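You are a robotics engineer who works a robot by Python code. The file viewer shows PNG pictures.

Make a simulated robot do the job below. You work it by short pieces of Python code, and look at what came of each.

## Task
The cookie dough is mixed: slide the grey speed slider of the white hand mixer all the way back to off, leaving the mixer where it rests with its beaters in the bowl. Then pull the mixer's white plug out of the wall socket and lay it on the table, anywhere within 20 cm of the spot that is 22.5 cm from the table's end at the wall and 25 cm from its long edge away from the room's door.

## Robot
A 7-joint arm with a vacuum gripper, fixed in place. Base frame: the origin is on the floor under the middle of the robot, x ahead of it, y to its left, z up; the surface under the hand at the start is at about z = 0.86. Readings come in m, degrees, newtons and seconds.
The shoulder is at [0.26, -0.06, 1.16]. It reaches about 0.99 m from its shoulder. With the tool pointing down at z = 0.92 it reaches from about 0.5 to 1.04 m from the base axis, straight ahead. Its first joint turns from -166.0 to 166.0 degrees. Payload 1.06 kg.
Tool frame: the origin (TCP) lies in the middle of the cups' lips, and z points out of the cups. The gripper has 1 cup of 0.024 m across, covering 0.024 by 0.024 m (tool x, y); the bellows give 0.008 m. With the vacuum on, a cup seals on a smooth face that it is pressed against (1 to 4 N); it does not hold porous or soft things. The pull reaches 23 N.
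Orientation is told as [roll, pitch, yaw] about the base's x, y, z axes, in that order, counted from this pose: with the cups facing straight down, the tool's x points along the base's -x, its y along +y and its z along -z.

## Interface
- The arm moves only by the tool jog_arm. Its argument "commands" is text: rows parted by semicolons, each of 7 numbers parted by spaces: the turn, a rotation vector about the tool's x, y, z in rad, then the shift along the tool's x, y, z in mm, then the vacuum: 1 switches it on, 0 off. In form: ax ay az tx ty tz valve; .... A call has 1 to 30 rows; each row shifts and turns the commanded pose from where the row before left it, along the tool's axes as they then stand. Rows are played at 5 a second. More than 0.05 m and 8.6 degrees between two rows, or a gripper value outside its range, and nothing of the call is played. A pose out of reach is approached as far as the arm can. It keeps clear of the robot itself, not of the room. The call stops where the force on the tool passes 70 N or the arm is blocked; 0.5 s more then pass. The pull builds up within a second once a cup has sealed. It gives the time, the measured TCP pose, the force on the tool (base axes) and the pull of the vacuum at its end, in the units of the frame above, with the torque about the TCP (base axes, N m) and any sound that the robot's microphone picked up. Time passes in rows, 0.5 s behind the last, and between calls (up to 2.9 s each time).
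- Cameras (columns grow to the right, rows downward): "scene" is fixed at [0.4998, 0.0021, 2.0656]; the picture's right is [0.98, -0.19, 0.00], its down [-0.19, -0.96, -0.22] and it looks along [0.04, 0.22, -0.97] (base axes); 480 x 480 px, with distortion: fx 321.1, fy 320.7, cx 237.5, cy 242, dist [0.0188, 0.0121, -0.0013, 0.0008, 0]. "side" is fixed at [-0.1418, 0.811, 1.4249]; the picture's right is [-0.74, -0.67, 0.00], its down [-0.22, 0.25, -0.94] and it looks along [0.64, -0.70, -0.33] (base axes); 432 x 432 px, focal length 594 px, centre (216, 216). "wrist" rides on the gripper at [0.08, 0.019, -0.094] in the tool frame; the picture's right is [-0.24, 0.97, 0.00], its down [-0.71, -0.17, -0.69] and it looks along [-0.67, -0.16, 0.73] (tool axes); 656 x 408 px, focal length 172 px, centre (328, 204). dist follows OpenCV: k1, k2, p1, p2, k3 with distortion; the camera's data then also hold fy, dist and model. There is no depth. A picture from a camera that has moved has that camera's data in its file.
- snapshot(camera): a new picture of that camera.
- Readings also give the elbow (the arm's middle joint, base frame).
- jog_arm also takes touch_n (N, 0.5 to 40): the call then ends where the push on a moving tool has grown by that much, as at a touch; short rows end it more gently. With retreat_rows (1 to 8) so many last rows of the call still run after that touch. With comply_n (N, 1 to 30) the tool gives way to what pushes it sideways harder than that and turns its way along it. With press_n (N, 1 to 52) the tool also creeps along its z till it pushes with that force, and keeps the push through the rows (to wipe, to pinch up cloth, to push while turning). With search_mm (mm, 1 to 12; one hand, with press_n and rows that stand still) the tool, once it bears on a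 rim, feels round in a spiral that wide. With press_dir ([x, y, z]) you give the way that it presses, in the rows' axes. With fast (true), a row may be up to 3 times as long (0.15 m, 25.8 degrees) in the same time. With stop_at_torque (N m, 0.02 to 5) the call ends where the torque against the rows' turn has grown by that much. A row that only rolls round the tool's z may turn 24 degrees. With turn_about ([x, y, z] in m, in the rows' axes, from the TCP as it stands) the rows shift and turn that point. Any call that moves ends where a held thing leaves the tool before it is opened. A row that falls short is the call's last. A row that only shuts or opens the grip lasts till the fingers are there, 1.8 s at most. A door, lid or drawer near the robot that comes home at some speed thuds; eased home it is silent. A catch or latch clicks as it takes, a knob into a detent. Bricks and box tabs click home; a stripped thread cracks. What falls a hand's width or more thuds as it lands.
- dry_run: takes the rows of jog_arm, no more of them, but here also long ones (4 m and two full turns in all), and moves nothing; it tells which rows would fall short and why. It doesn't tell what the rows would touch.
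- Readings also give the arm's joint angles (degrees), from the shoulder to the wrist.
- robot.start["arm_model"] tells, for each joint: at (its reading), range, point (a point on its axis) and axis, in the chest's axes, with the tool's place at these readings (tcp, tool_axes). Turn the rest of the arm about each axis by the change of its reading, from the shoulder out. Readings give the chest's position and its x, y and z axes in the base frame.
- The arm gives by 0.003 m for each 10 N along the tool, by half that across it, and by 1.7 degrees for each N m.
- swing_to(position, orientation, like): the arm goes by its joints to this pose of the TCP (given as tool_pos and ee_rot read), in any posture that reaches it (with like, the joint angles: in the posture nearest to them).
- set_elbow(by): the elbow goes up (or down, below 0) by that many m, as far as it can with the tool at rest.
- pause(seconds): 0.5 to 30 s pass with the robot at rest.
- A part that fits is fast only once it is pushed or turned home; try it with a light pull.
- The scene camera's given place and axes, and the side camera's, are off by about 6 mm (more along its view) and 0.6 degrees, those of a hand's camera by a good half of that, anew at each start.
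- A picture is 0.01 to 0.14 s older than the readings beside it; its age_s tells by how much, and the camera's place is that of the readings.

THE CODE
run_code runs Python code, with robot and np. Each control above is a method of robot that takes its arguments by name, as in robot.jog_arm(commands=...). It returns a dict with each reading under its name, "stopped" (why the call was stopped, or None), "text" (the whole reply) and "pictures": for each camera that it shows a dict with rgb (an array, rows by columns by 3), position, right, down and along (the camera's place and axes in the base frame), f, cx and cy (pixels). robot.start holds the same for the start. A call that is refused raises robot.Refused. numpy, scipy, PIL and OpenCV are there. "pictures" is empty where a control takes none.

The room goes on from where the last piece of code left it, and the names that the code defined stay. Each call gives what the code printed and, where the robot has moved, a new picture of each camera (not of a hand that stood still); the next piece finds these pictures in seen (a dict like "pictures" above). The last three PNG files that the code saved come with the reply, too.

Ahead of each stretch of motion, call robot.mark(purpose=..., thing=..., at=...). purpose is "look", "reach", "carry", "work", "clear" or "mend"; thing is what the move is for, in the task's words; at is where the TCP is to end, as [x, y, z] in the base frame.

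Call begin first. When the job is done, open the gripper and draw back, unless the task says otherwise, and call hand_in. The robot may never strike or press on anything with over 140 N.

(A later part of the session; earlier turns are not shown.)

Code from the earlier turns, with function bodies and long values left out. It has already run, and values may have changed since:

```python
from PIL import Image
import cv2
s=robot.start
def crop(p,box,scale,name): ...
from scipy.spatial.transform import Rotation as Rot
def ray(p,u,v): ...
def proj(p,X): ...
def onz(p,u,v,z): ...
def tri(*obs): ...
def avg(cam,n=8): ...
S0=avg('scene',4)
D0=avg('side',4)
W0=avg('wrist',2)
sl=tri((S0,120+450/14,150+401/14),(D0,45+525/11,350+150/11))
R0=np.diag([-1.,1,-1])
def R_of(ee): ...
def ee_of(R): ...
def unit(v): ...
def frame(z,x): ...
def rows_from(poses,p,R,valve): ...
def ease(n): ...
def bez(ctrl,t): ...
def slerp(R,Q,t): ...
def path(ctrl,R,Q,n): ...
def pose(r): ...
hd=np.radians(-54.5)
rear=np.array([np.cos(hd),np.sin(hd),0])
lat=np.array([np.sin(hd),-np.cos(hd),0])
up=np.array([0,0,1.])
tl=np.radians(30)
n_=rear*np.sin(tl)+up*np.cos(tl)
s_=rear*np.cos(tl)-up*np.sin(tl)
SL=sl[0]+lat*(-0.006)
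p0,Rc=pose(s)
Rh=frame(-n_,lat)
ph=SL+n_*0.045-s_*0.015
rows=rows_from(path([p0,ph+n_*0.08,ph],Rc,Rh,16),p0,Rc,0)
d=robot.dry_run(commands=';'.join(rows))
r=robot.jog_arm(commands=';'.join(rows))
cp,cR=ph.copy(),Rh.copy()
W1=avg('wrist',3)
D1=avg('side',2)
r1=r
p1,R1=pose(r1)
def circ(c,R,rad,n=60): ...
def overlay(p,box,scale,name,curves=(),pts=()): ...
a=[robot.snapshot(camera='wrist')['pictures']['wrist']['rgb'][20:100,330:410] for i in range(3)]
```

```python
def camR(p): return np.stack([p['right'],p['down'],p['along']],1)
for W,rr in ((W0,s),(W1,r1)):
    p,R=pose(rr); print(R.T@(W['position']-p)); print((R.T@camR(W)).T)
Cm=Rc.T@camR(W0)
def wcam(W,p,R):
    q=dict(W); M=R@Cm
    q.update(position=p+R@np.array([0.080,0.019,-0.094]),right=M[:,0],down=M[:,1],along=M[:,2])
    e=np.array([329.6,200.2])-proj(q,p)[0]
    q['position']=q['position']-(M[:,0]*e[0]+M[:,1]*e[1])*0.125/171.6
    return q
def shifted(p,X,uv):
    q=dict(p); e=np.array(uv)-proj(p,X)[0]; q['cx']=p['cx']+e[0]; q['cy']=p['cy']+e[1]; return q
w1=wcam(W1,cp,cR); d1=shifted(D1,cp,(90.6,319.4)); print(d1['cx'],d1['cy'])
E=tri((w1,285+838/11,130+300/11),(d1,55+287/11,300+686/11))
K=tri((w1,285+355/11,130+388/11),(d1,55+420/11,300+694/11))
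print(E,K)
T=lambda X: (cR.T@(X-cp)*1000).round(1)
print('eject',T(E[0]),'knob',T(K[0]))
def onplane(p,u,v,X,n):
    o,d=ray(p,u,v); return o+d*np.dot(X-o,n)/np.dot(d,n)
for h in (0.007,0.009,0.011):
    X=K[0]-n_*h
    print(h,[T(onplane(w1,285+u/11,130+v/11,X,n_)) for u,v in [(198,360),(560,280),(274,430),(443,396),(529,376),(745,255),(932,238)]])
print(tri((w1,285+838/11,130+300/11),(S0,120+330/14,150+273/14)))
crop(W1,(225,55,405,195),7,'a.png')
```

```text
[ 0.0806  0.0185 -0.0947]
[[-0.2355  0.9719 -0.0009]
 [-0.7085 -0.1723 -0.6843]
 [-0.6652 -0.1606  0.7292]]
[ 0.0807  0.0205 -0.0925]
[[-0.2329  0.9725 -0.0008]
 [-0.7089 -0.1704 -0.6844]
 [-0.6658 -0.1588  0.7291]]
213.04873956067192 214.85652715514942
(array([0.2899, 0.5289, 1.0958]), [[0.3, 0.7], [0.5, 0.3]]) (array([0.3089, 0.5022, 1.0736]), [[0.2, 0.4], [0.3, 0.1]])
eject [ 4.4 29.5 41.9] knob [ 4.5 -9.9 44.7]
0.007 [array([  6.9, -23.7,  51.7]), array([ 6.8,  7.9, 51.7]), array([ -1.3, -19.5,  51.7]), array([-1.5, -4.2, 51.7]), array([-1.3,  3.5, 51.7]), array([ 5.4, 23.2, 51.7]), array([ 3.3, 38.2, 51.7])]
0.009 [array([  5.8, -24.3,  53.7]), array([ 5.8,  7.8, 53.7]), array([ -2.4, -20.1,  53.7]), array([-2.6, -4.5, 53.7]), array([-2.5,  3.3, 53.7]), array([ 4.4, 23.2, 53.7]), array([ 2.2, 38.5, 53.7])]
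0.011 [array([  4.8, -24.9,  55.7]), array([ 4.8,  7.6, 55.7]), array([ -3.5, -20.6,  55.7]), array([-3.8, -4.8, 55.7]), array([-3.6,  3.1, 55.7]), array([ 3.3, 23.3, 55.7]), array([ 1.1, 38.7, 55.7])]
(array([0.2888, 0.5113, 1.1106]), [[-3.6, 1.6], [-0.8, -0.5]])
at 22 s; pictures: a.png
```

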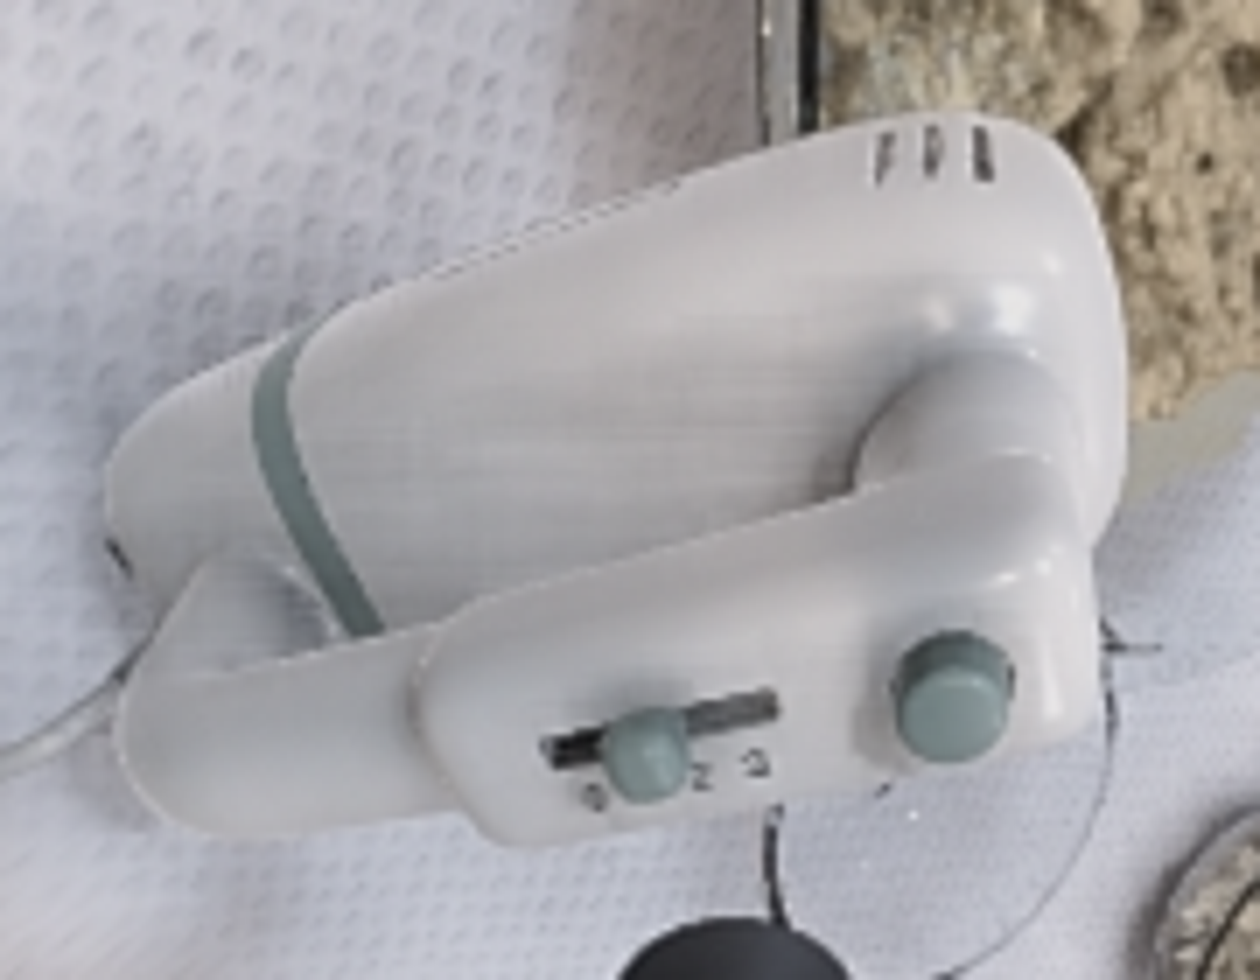

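```python
F=lambda x,y,z: cp+cR@np.array([x,y,z])/1000
for z in (48,50,52):
    print(z,[T(onplane(w1,285+u/11,130+v/11,F(0,0,z),n_)) for u,v in [(291,372),(421,350)]])
print([T(onplane(w1,285+u/11,130+v/11,F(0,0,43),n_)) for u,v in [(752,305),(924,290)]])
# model overlay
def model(tilt,yaw=0):
    M=cR@Rot.from_euler('xz',[-tilt,yaw],degrees=True).as_matrix(); O=F(4.5,-12.0,55.3)
    G=lambda x,y,h: O+M@np.array([x,y,-h])/1000
    cs=[circ(G(0,42.3,9.5),M,0.0075),circ(G(0,42.3,0),M,0.0075)]
    cs+=[[G(a*5.2,b*5.2,h) for a,b in [(1,1),(1,-1),(-1,-1),(-1,1),(1,1)]] for h in (3,8)]
    cs+=[[G(a*2.5,4+b*16,0) for a,b in [(1,1),(1,-1),(-1,-1),(-1,1),(1,1)]]]
    cs+=[[G(13,55,-0.5),G(13,-36,-0.5)],[G(-15,55,-2),G(-15,-36,-2)],[G(15,55,-28),G(15,-36,-28)]]
    return cs
overlay(w1,(280,120,390,190),11,'a.png',model(4))
overlay(d1,(55,350,125,425),13,'b.png',model(4))
```

```text
48 [array([  5.9, -15.5,  48. ]), array([ 5.3, -4.3, 48. ])]
50 [array([  4.8, -16. ,  50. ]), array([ 4.2, -4.7, 50. ])]
52 [array([  3.7, -16.4,  52. ]), array([ 3.1, -5. , 52. ])]
[array([ 5.6, 22.8, 43. ]), array([ 3.7, 36.1, 43. ])]
at 22 s; pictures: a.png, b.png
```

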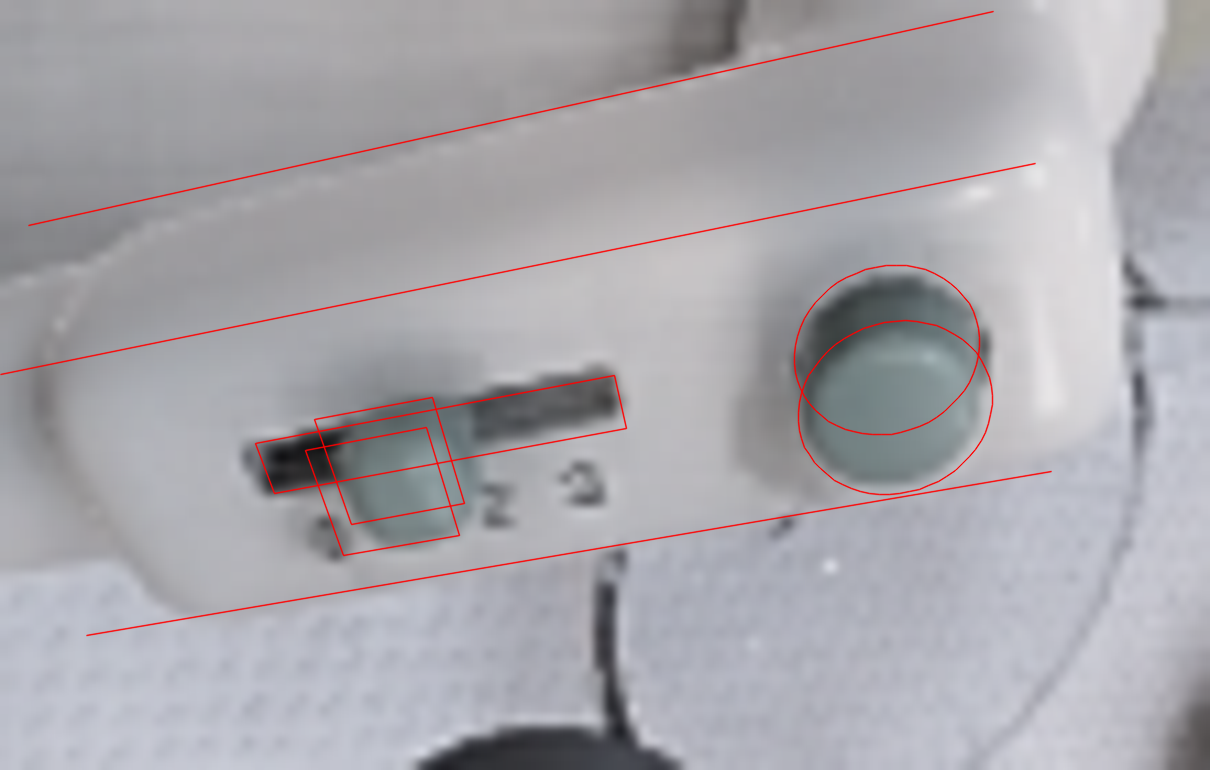

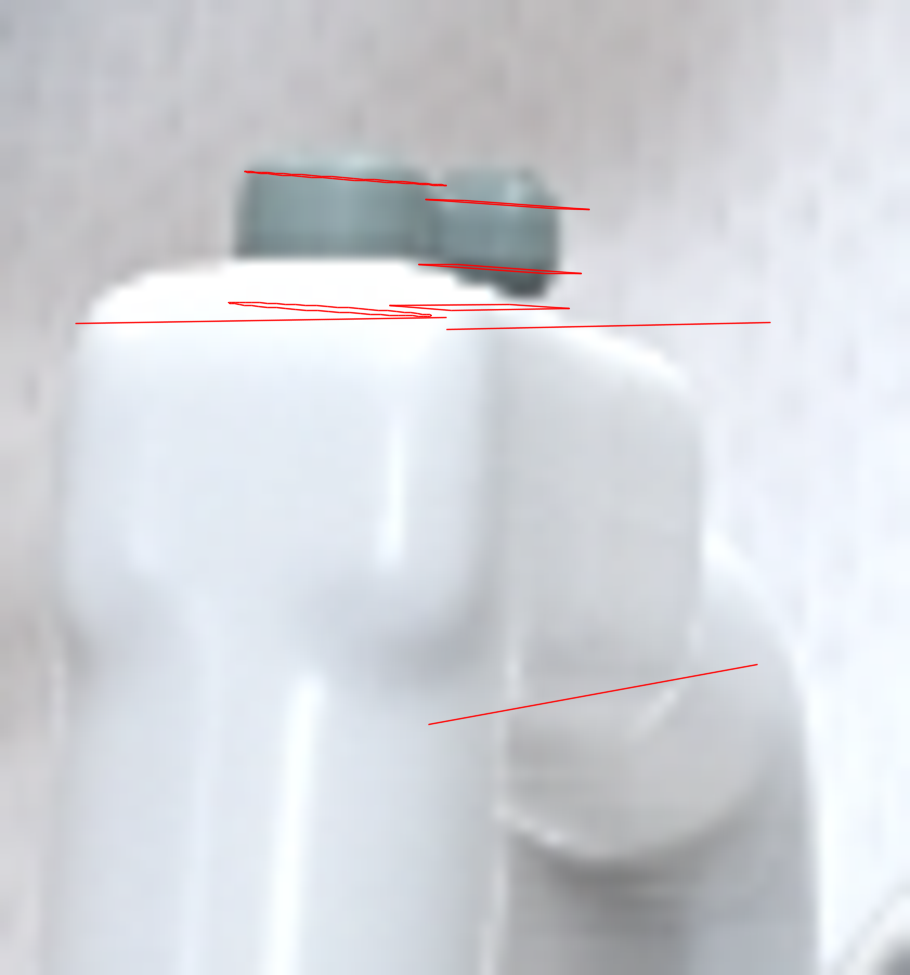

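```python
def pl(p,a,b): return unit(np.cross(ray(p,*a)[1],ray(p,*b)[1]))
cw=lambda u,v:(280+u/11,120+v/11); cd=lambda u,v:(55+u/13,350+v/13); cs_=lambda u,v:(120+u/14,150+v/14)
N=[pl(w1,cw(255,470),cw(612,390)),pl(w1,cw(220,608),cw(1040,460)),pl(w1,cw(200,215),cw(720,78)),
   pl(d1,cd(560,318),cd(660,360)),pl(d1,cd(480,660),cd(680,720)),
   pl(S0,cs_(370,230),cs_(575,440)),pl(S0,cs_(330,273),cs_(548,487))]
N=np.array(N); v=np.linalg.svd(N)[2][-1]; v*=np.sign(v[0])
print(v,np.degrees(np.arctan2(v[1],v[0])),np.degrees(np.arcsin(-v[2])),np.degrees(N@v))
def enh(p,lo,hi):
    q=dict(p); q['rgb']=np.clip((p['rgb'].astype(float)-lo)/(hi-lo)*255,0,255).astype(np.uint8); return q
crop(enh(D1,150,255),(50,350,130,432),12,'a.png'); crop(enh(S0,150,250),(120,150,185,215),14,'b.png'); crop(enh(W1,60,190),(295,145,345,180),22,'c.png')
```

```text
[ 0.4997 -0.5877 -0.6363] -49.63104242386326 39.51891537432664 [-1.1264 -0.2438 -0.5093  0.198  -0.7994 -1.3469 -0.4572]
at 22 s; pictures: a.png, b.png, c.png
```

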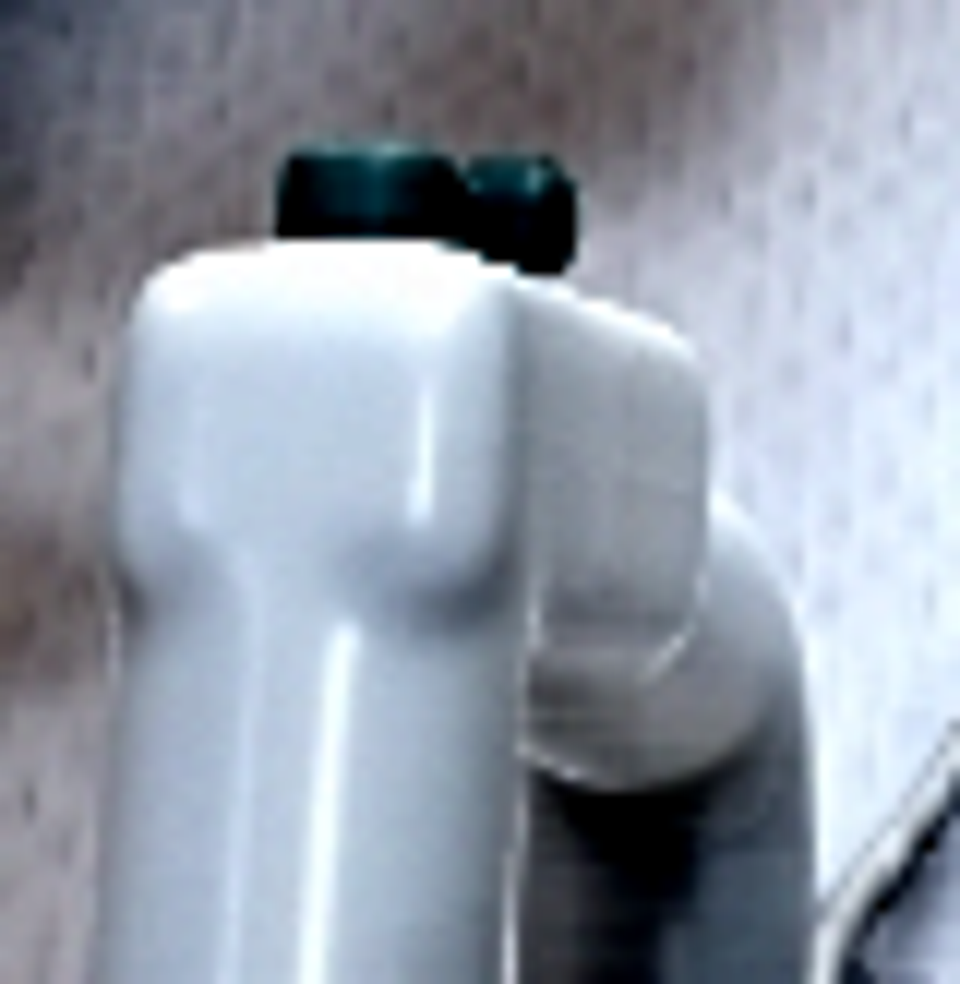

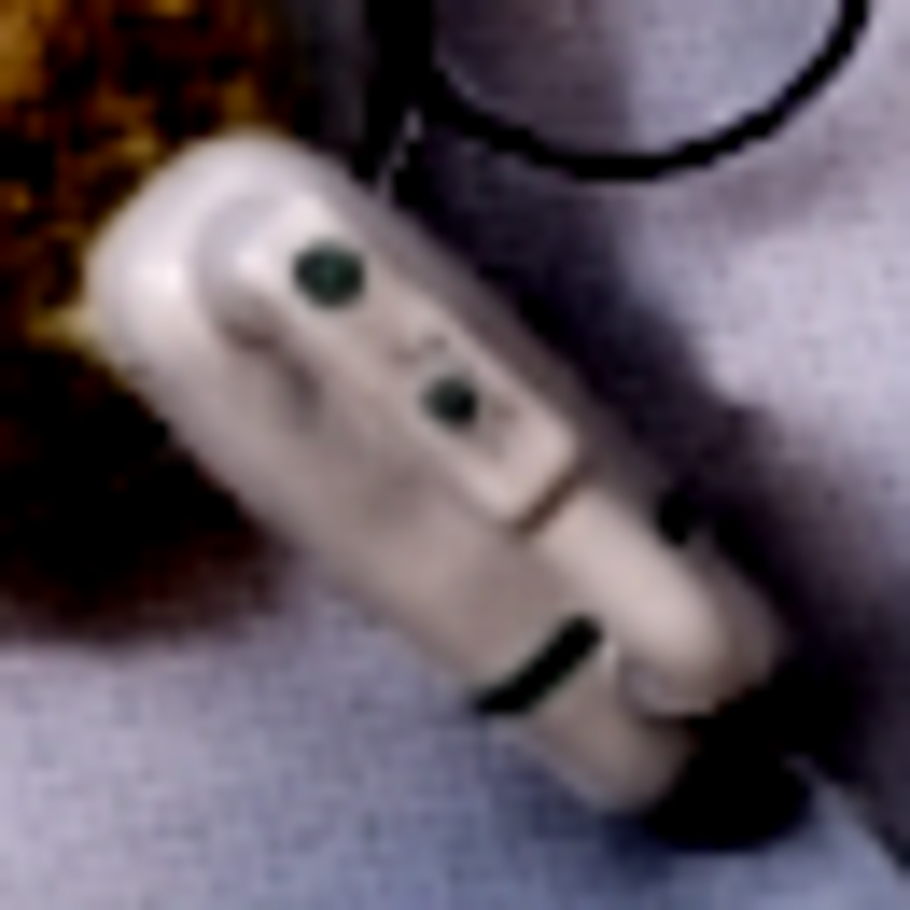

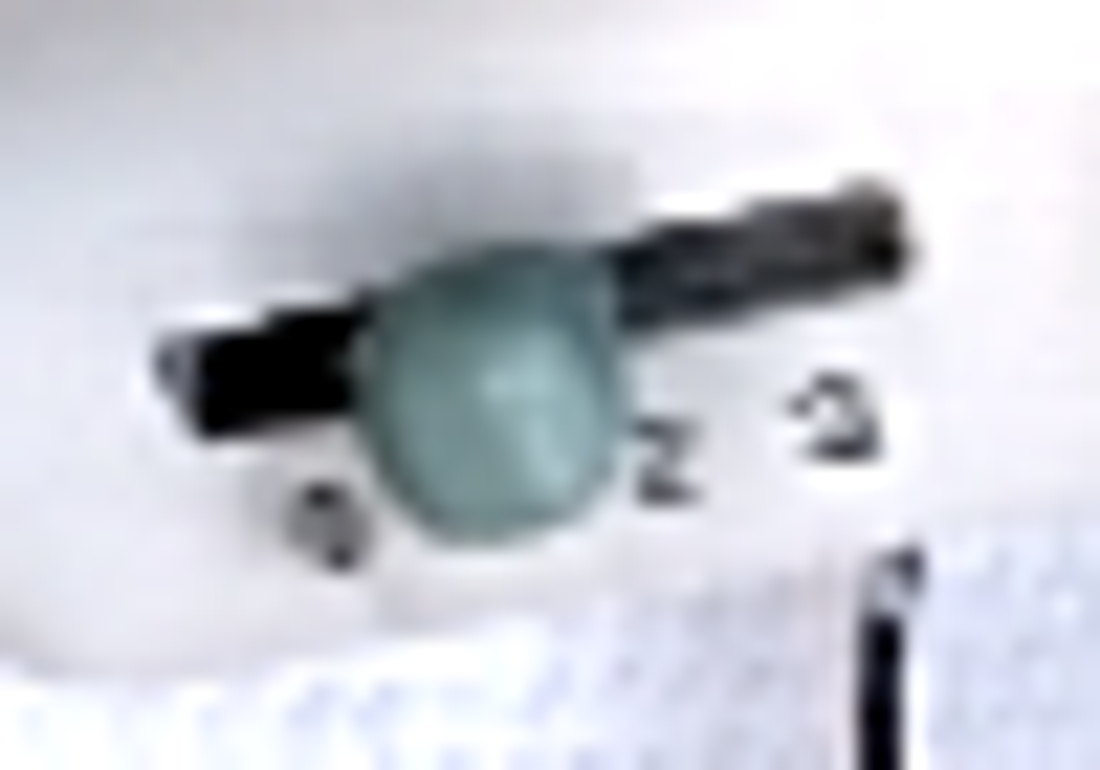

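```python
KC=F(4.5,-10.4,50.2); EJ=F(4.4,29.5,41.9)
hd=np.radians(-51.5); rear=np.array([np.cos(hd),np.sin(hd),0]); lat=np.array([np.sin(hd),-np.cos(hd),0])
def ns(t): t=np.radians(t); return rear*np.sin(t)+up*np.cos(t), rear*np.cos(t)-up*np.sin(t)
n_,s_=ns(38.5)
R2=frame(-ns(41)[0],lat); p2=KC-s_*0.0192+n_*0.010
def go(poses,valve=0,**kw):
    global cp,cR,r
    rows=rows_from(poses,cp,cR,valve)
    r=robot.jog_arm(commands=';'.join(rows),**kw); print(r['text'])
    cp,cR=poses[-1][0].copy(),poses[-1][1].copy(); print('cmd',cp,ee_of(cR)); return r
ps=path([cp,p2+n_*0.015,p2],cR,R2,7)
d=robot.dry_run(commands=';'.join(rows_from(ps,cp,cR,0))); print(d['text'])
if 'every row' in d['text']:
    robot.mark(purpose='reach',thing='grey speed slider of the hand mixer',at=(KC-s_*0.0192-n_*0.0015).round(4).tolist())
    go(ps)
    W2=avg('wrist',2);D2=avg('side',2)
    w2=wcam(W2,cp,cR); d2=dict(d1,rgb=D2['rgb'])
    overlay(w2,(285,160,385,230),11,'a.png',[circ(cp,cR,0.012),circ(cp-n_*0.0115,cR,0.012)],[KC,EJ])
    overlay(d2,(55,320,125,400),12,'b.png',[circ(cp,cR,0.012),circ(cp-n_*0.0115,cR,0.012)],[KC,EJ])
```

```text
every row is in reach
time_s: 27.0
tool_pos: [0.301, 0.5104, 1.0892]
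ee_rot: [41.0, -0.1, 38.7]
force: [-0.9, 0.8, 0.1]
torque: [0.01, 0.0, -0.02]
pull: 0.2
joint angles: [-46.3, 32.6, 46.5, 111.3, 21.0, 15.9, 24.1]
elbow: [0.4093, 0.1355, 1.4943]
joints allow a turn about the tool's z of: [180.0, -280.0]
chest position: [0.261, 0.0007, 1.1591]
chest axes: [[1.0, 0.0, -0.0009], [0.0, 1.0, -0.0006], [0.0009, 0.0006, 1.0]]
cmd [0.302  0.511  1.0884] [41.   0.  38.5]
taken
taken
at 29 s; pictures: scene, wrist, side, a.png, b.png
```

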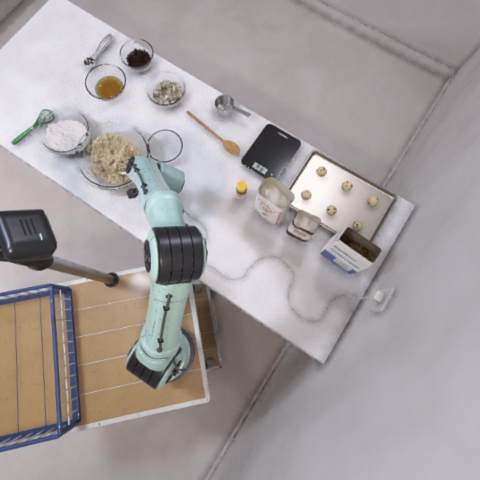

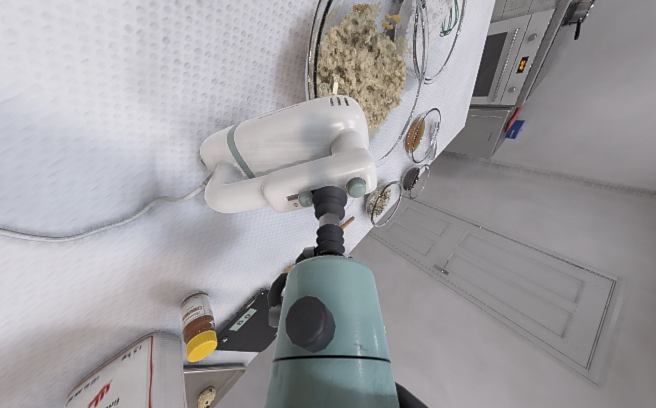

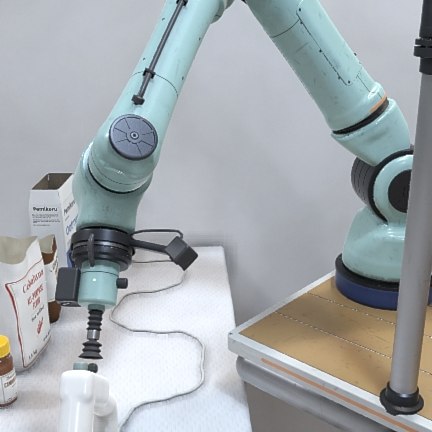

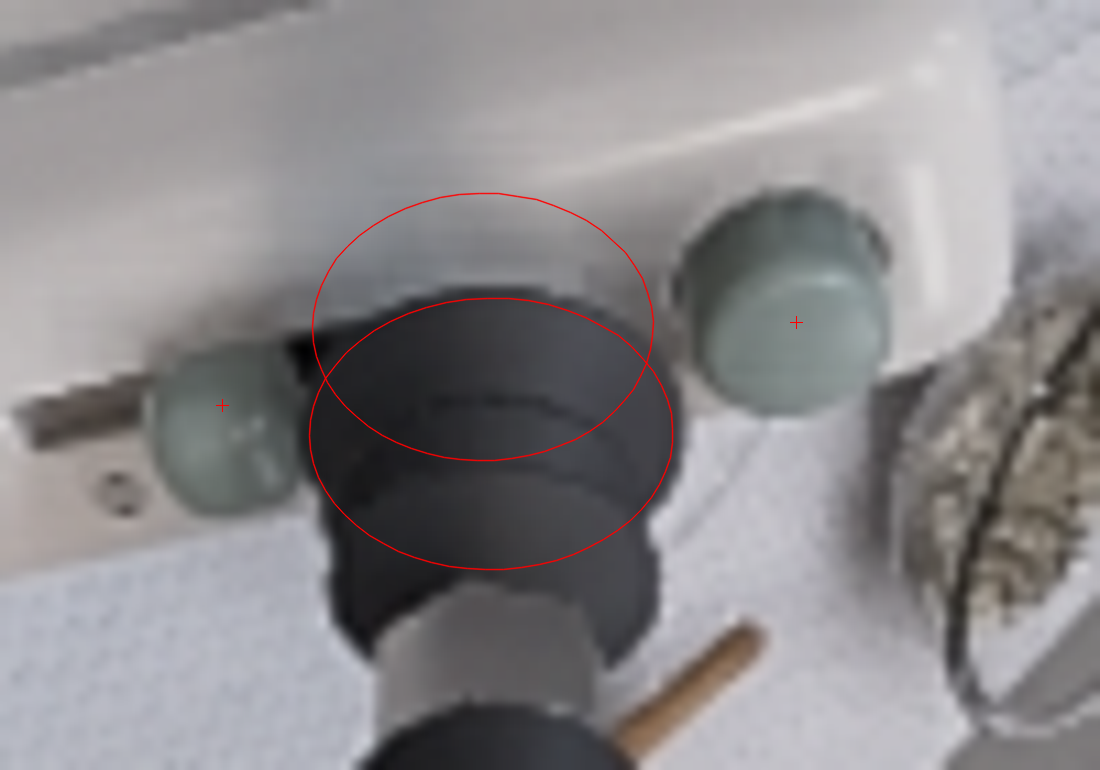

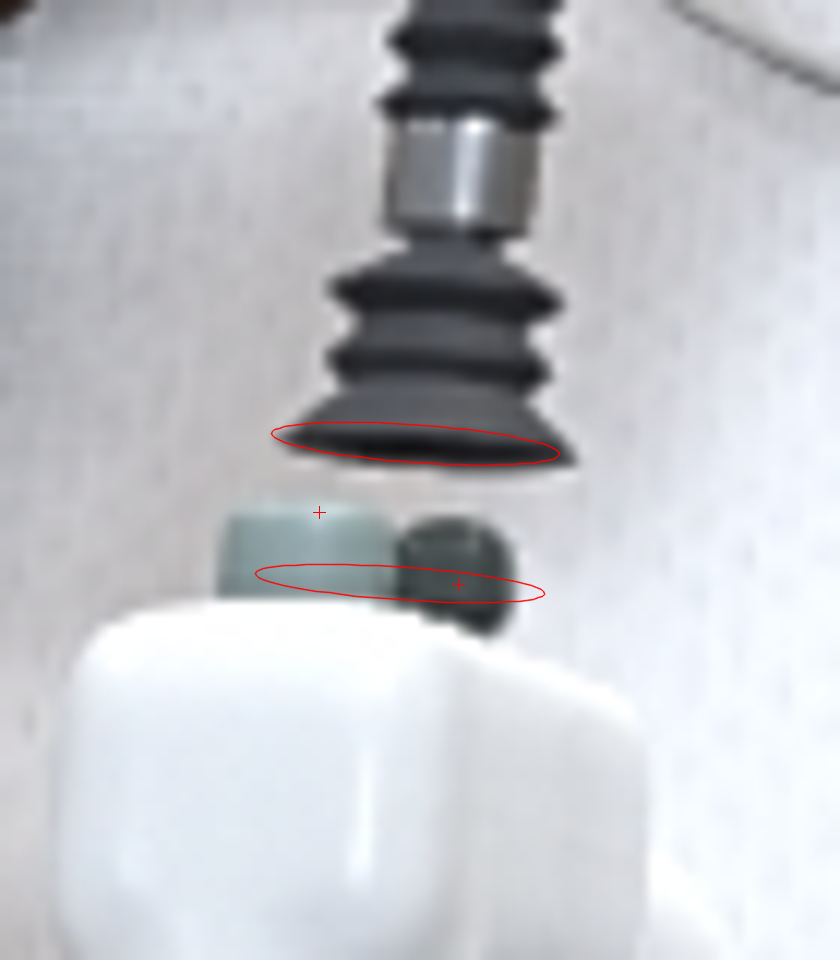

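```python
def line(q,n,Q=None):
    Q=cR if Q is None else Q
    return [(cp+(q-cp)*t,slerp(cR,Q,t)) for t in np.arange(1,n+1)/n]
p3=cp-n_*0.011-lat*0.0013
go(line(p3,3),touch_n=3)
print(r['stopped'])
if r['stopped'] is None:
    p4=cp+s_*0.0102
    robot.mark(purpose='work',thing='grey speed slider of the hand mixer',at=p4.round(4).tolist())
    go(line(p4,6),touch_n=7)
W3=avg('wrist',1);D3=avg('side',1)
crop(W3,(285,160,385,230),11,'a.png')
Image.fromarray(np.hstack([D2['rgb'][330:432,50:130],D3['rgb'][330:432,50:130]])).resize((160*8,102*8),Image.BICUBIC).save('b.png')
```

```text
time_s: 33.2
tool_pos: [0.2963, 0.5161, 1.0804]
ee_rot: [41.0, 0.0, 38.7]
force: [0.0, -0.4, 0.1]
torque: [0.01, 0.02, 0.01]
pull: 0.1
joint angles: [-47.9, 33.9, 45.5, 110.6, 20.5, 15.1, 24.4]
elbow: [0.4105, 0.147, 1.4872]
joints allow a turn about the tool's z of: [180.0, -280.0]
chest position: [0.261, 0.0008, 1.1591]
chest axes: [[1.0, 0.0, -0.0009], [0.0, 1.0, -0.0007], [0.0009, 0.0007, 1.0]]
cmd [0.2988 0.5172 1.0798] [41.   0.  38.5]
None
time_s: 34.9
tool_pos: [0.3024, 0.5114, 1.0763]
ee_rot: [41.0, -0.1, 38.7]
force: [-0.6, 0.1, 1.8]
torque: [-0.02, -0.02, -0.03]
pull: 0.0
joint angles: [-46.4, 34.3, 46.3, 111.6, 20.7, 14.4, 23.2]
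elbow: [0.4168, 0.1445, 1.4863]
joints allow a turn about the tool's z of: [180.0, -290.0]
chest position: [0.261, 0.0008, 1.1591]
chest axes: [[1.0, 0.0, -0.0009], [0.0, 1.0, -0.0006], [0.0009, 0.0006, 1.0]]
cmd [0.3038 0.5109 1.0734] [41.   0.  38.5]
taken
taken
at 36 s; pictures: scene, wrist, side, a.png, b.png
```

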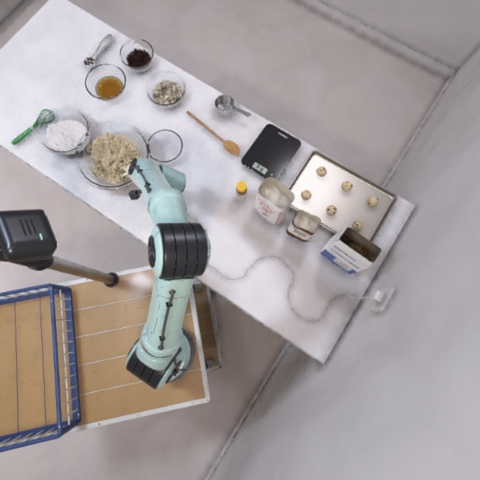

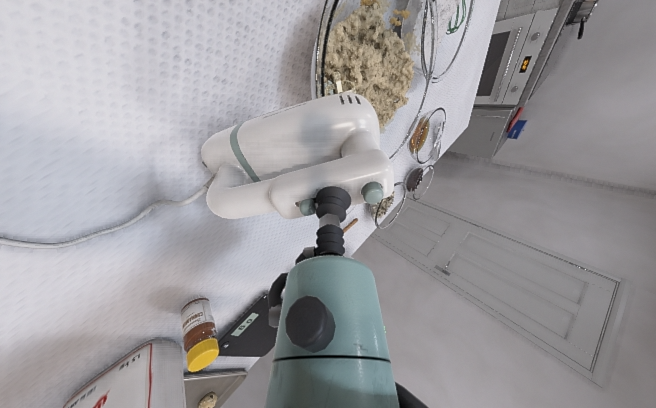

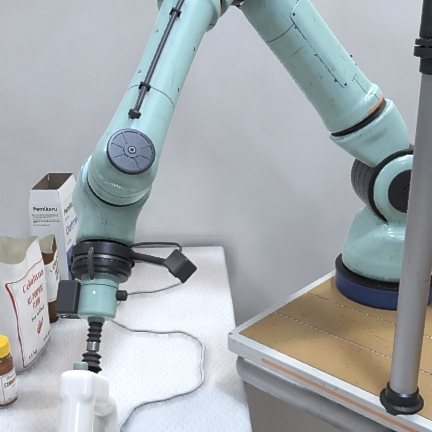

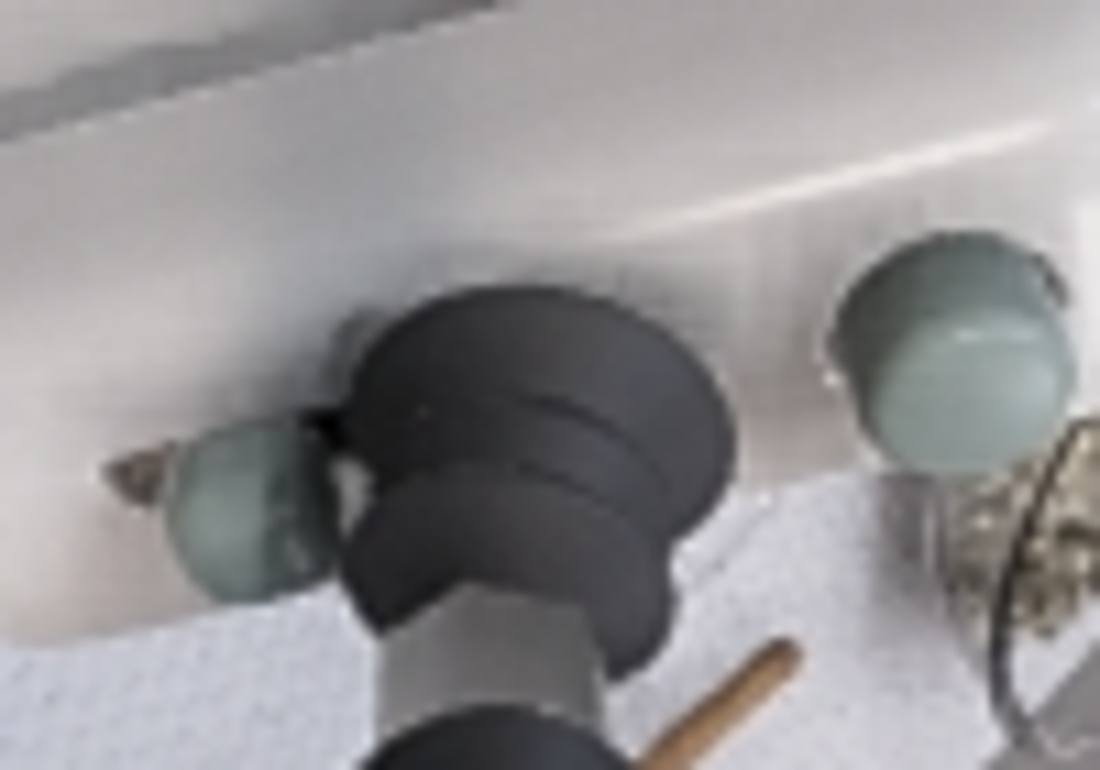

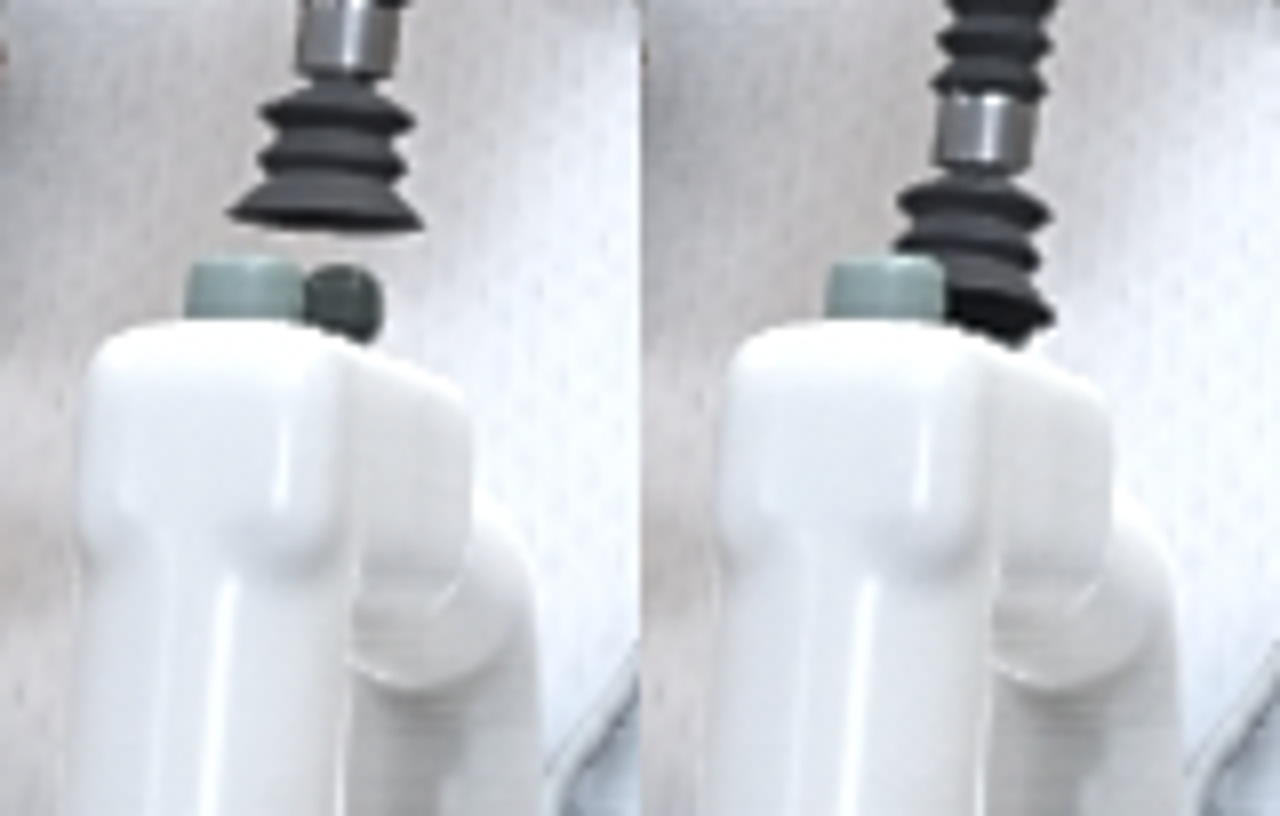

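```python
p5=cp+s_*0.0055
robot.mark(purpose='work',thing='grey speed slider of the hand mixer',at=p5.round(4).tolist())
go(line(p5,5),touch_n=4); print(r['stopped'])
W4=avg('wrist',1);D4=avg('side',1)
crop(W4,(285,160,385,230),11,'a.png')
Image.fromarray(np.hstack([D2['rgb'][330:432,50:130],D4['rgb'][330:432,50:130]])).resize((160*8,102*8),Image.BICUBIC).save('b.png')
a=[robot.snapshot(camera='wrist')['pictures']['wrist']['rgb'][40:120,310:390] for i in range(3)]
Image.fromarray(np.hstack(a)).resize((240*6,480),Image.BICUBIC).save('c.png')
```

```text
time_s: 37.8
tool_pos: [0.3054, 0.5079, 1.0717]
ee_rot: [41.0, -0.1, 38.7]
force: [-0.6, 1.1, 0.4]
torque: [-0.02, -0.02, 0.04]
pull: 0.1
joint angles: [-45.6, 34.6, 46.7, 112.2, 20.8, 14.0, 22.5]
elbow: [0.4174, 0.1448, 1.485]
joints allow a turn about the tool's z of: [190.0, -360.0]
chest position: [0.261, 0.0007, 1.1591]
chest axes: [[1.0, 0.0, -0.0009], [0.0, 1.0, -0.0006], [0.0009, 0.0006, 1.0]]
cmd [0.3064 0.5075 1.07  ] [41.   0.  38.5]
None
taken
taken
at 38 s; pictures: scene, wrist, side, a.png, b.png, c.png
```

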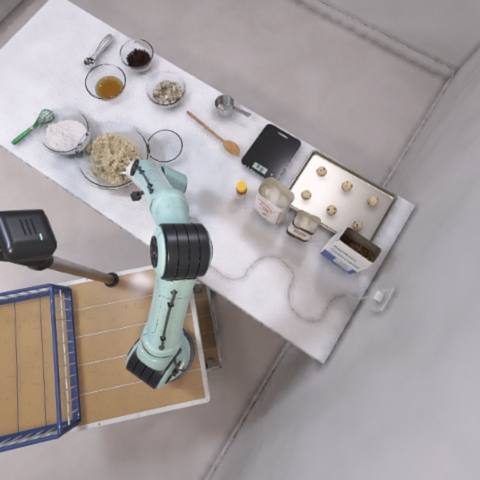

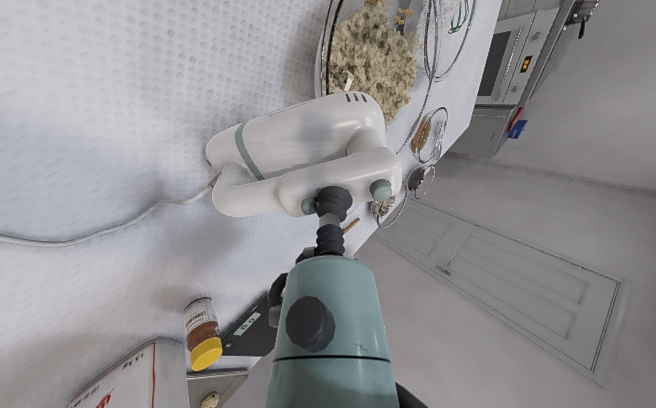

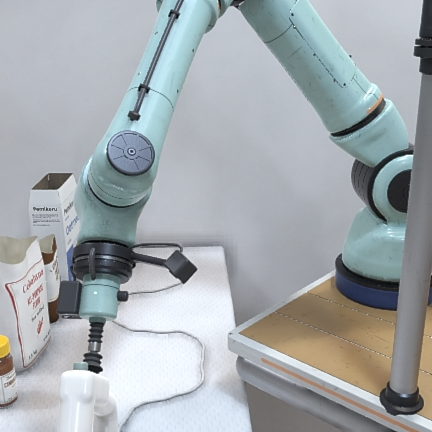

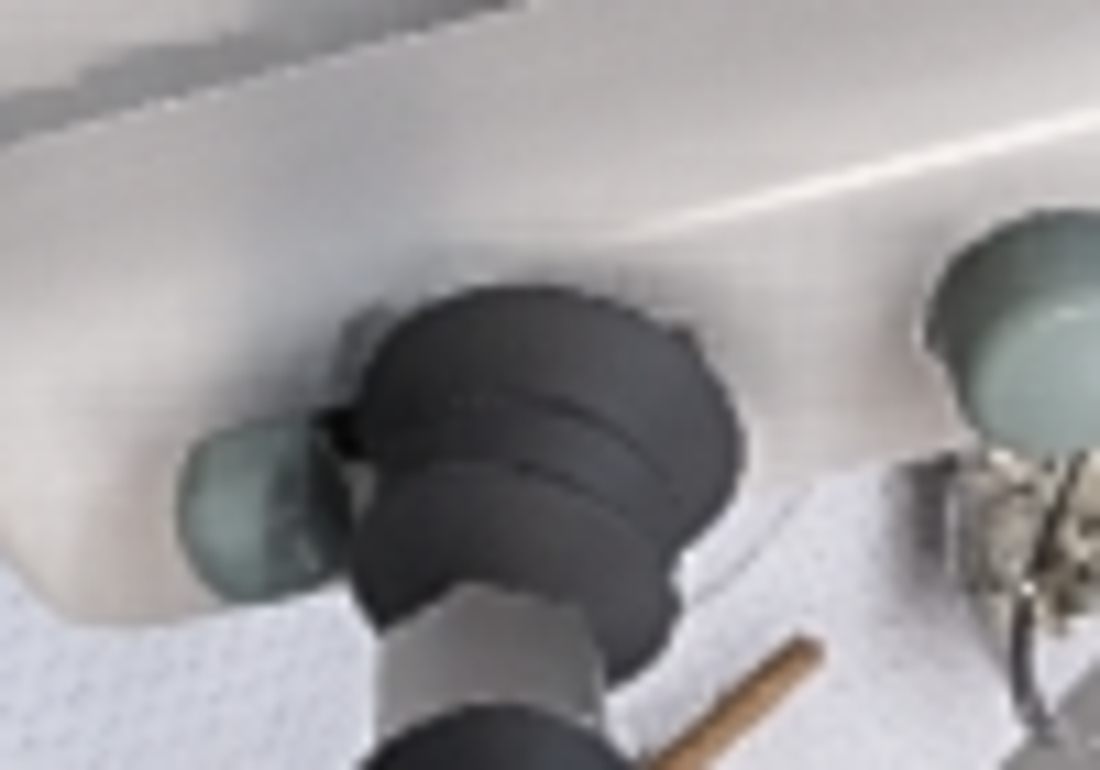

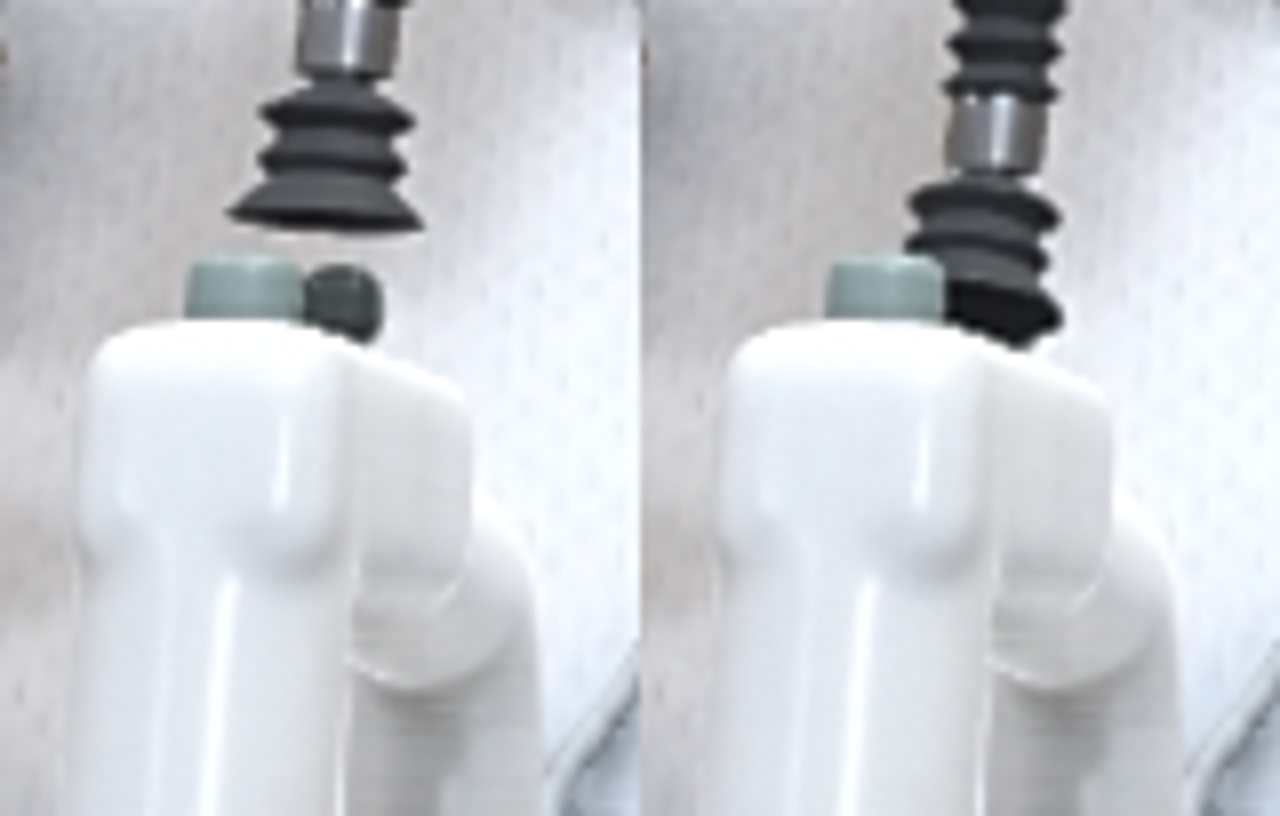

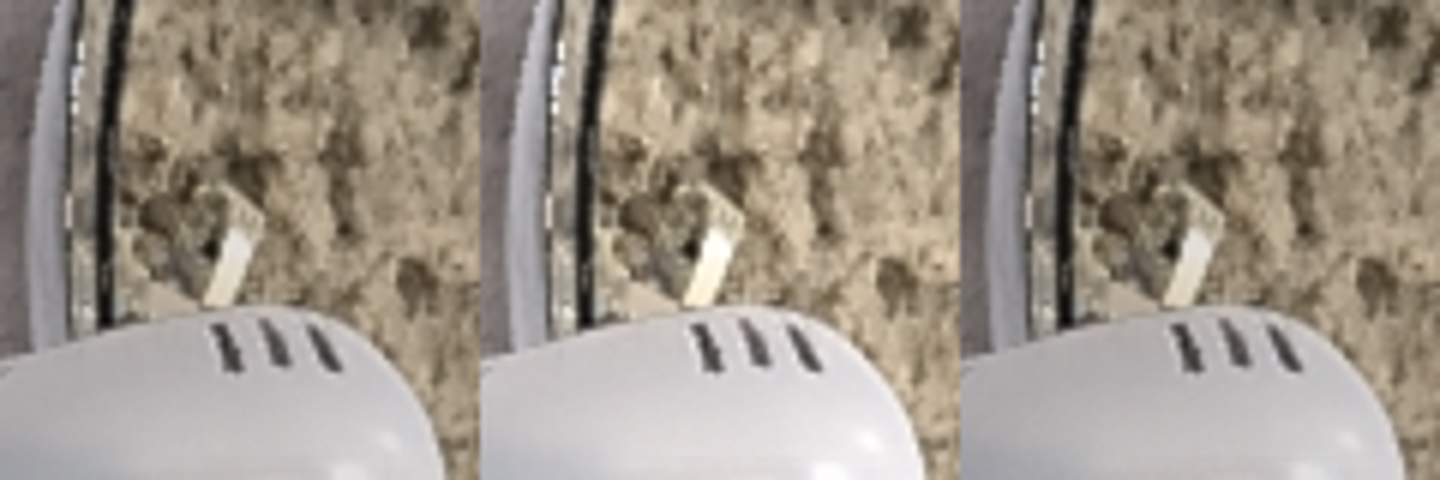

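```python
w3=wcam(W3,p4,cR); w4=wcam(W4,p5,cR)
c2=lambda u,v:(285+u/11,160+v/11)
O=KC-lat*0.001
def al(w,u,v,h): return round(float((onplane(w,*c2(u,v),KC+n_*h,n_)-KC)@s_*1000),1)
print('knob rear',al(w2,150,440,0.001),al(w3,166,525,0.001),al(w4,180,525,0.001))
print('eject rear base',al(w2,676,290,-0.0055),al(w3,832,345,-0.0055),al(w4,928,325,-0.0055))
print('slot rear',al(w2,22,425,-0.0055),al(w3,112,482,-0.0055),'0 mark',al(w2,120,493,-0.0055))
print('marks w1',[round(float((onplane(w1,285+u/11,130+v/11,KC-n_*0.0055,n_)-KC)@s_*1000),1) for u,v in [(198,360),(560,280),(274,430),(443,396),(529,376)]])
crop(enh(W4,40,200),(270,165,400,230),10,'a.png')
```

```text
knob rear 5.7 13.3 17.9
eject rear base -33.1 -32.3 -33.2
slot rear 16.9 18.0 0 mark 12.3
marks w1 [16.2, -17.7, 12.1, -4.5, -12.6]
at 38 s; pictures: a.png
```

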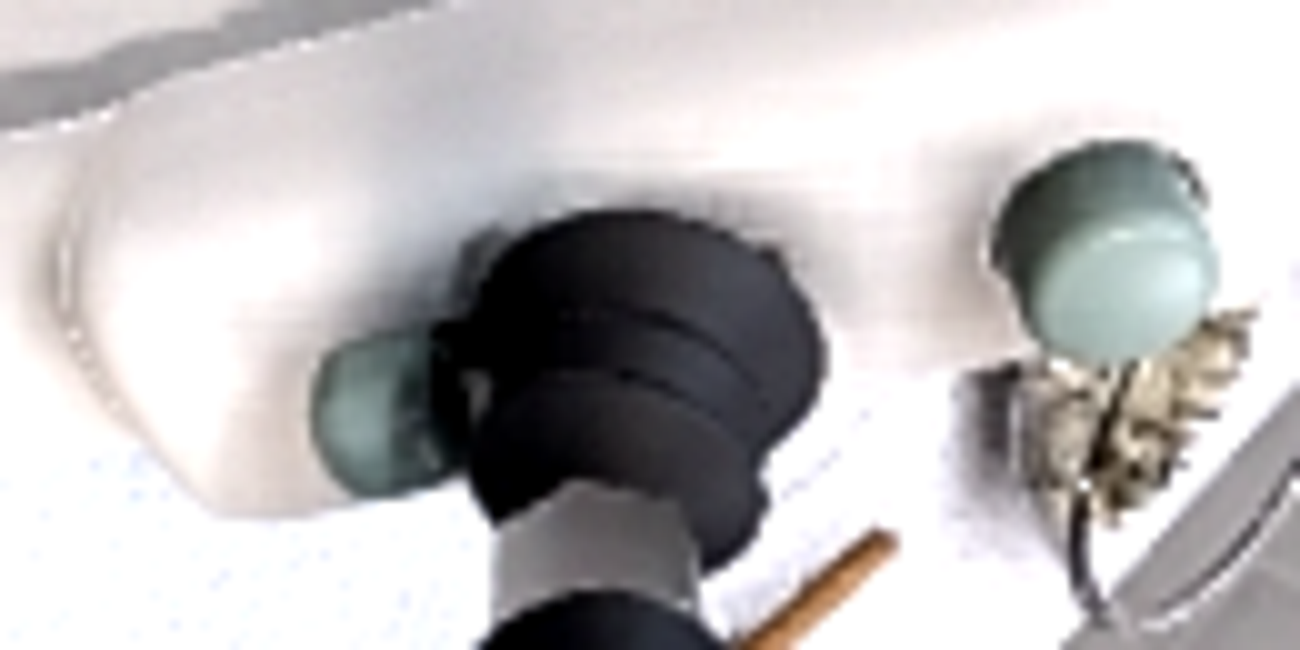

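```python
p6=cp+s_*0.002
robot.mark(purpose='work',thing='grey speed slider of the hand mixer',at=p6.round(4).tolist())
go(line(p6,2),touch_n=3); print(r['stopped'])
W5=avg('wrist',1);D5=avg('side',1)
Image.fromarray(np.vstack([W4['rgb'][175:220,290:400],W5['rgb'][175:220,290:400]])).resize((110*11,90*11),Image.BICUBIC).save('a.png')
Image.fromarray(np.hstack([D2['rgb'][330:432,50:130],D5['rgb'][330:432,50:130]])).resize((160*8,102*8),Image.BICUBIC).save('b.png')
crop(enh(S0,110,230),(360,280,405,320),22,'c.png')
```

```text
time_s: 39.2
tool_pos: [0.3054, 0.5077, 1.0704]
ee_rot: [41.0, -0.1, 38.7]
force: [-0.3, 1.7, 2.5]
torque: [0.0, 0.0, -0.01]
pull: 0.1
joint angles: [-45.5, 34.6, 46.7, 112.3, 20.9, 13.9, 22.4]
elbow: [0.4181, 0.1417, 1.4869]
joints allow a turn about the tool's z of: [190.0, -360.0]
chest position: [0.261, 0.0008, 1.1592]
chest axes: [[1.0, 0.0, -0.0009], [0.0, 1.0, -0.0007], [0.0009, 0.0007, 1.0]]
stopped in row 2: the force on the tool changed by as much as was asked; the commanded pose now lies on the row's line, as far along as the tool got
cmd [0.3074 0.5063 1.0688] [41.   0.  38.5]
stopped in row 2: the force on the tool changed by as much as was asked; the commanded pose now lies on the row's line, as far along as the tool got
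taken
taken
at 39 s; pictures: scene, wrist, side, a.png, b.png, c.png
```

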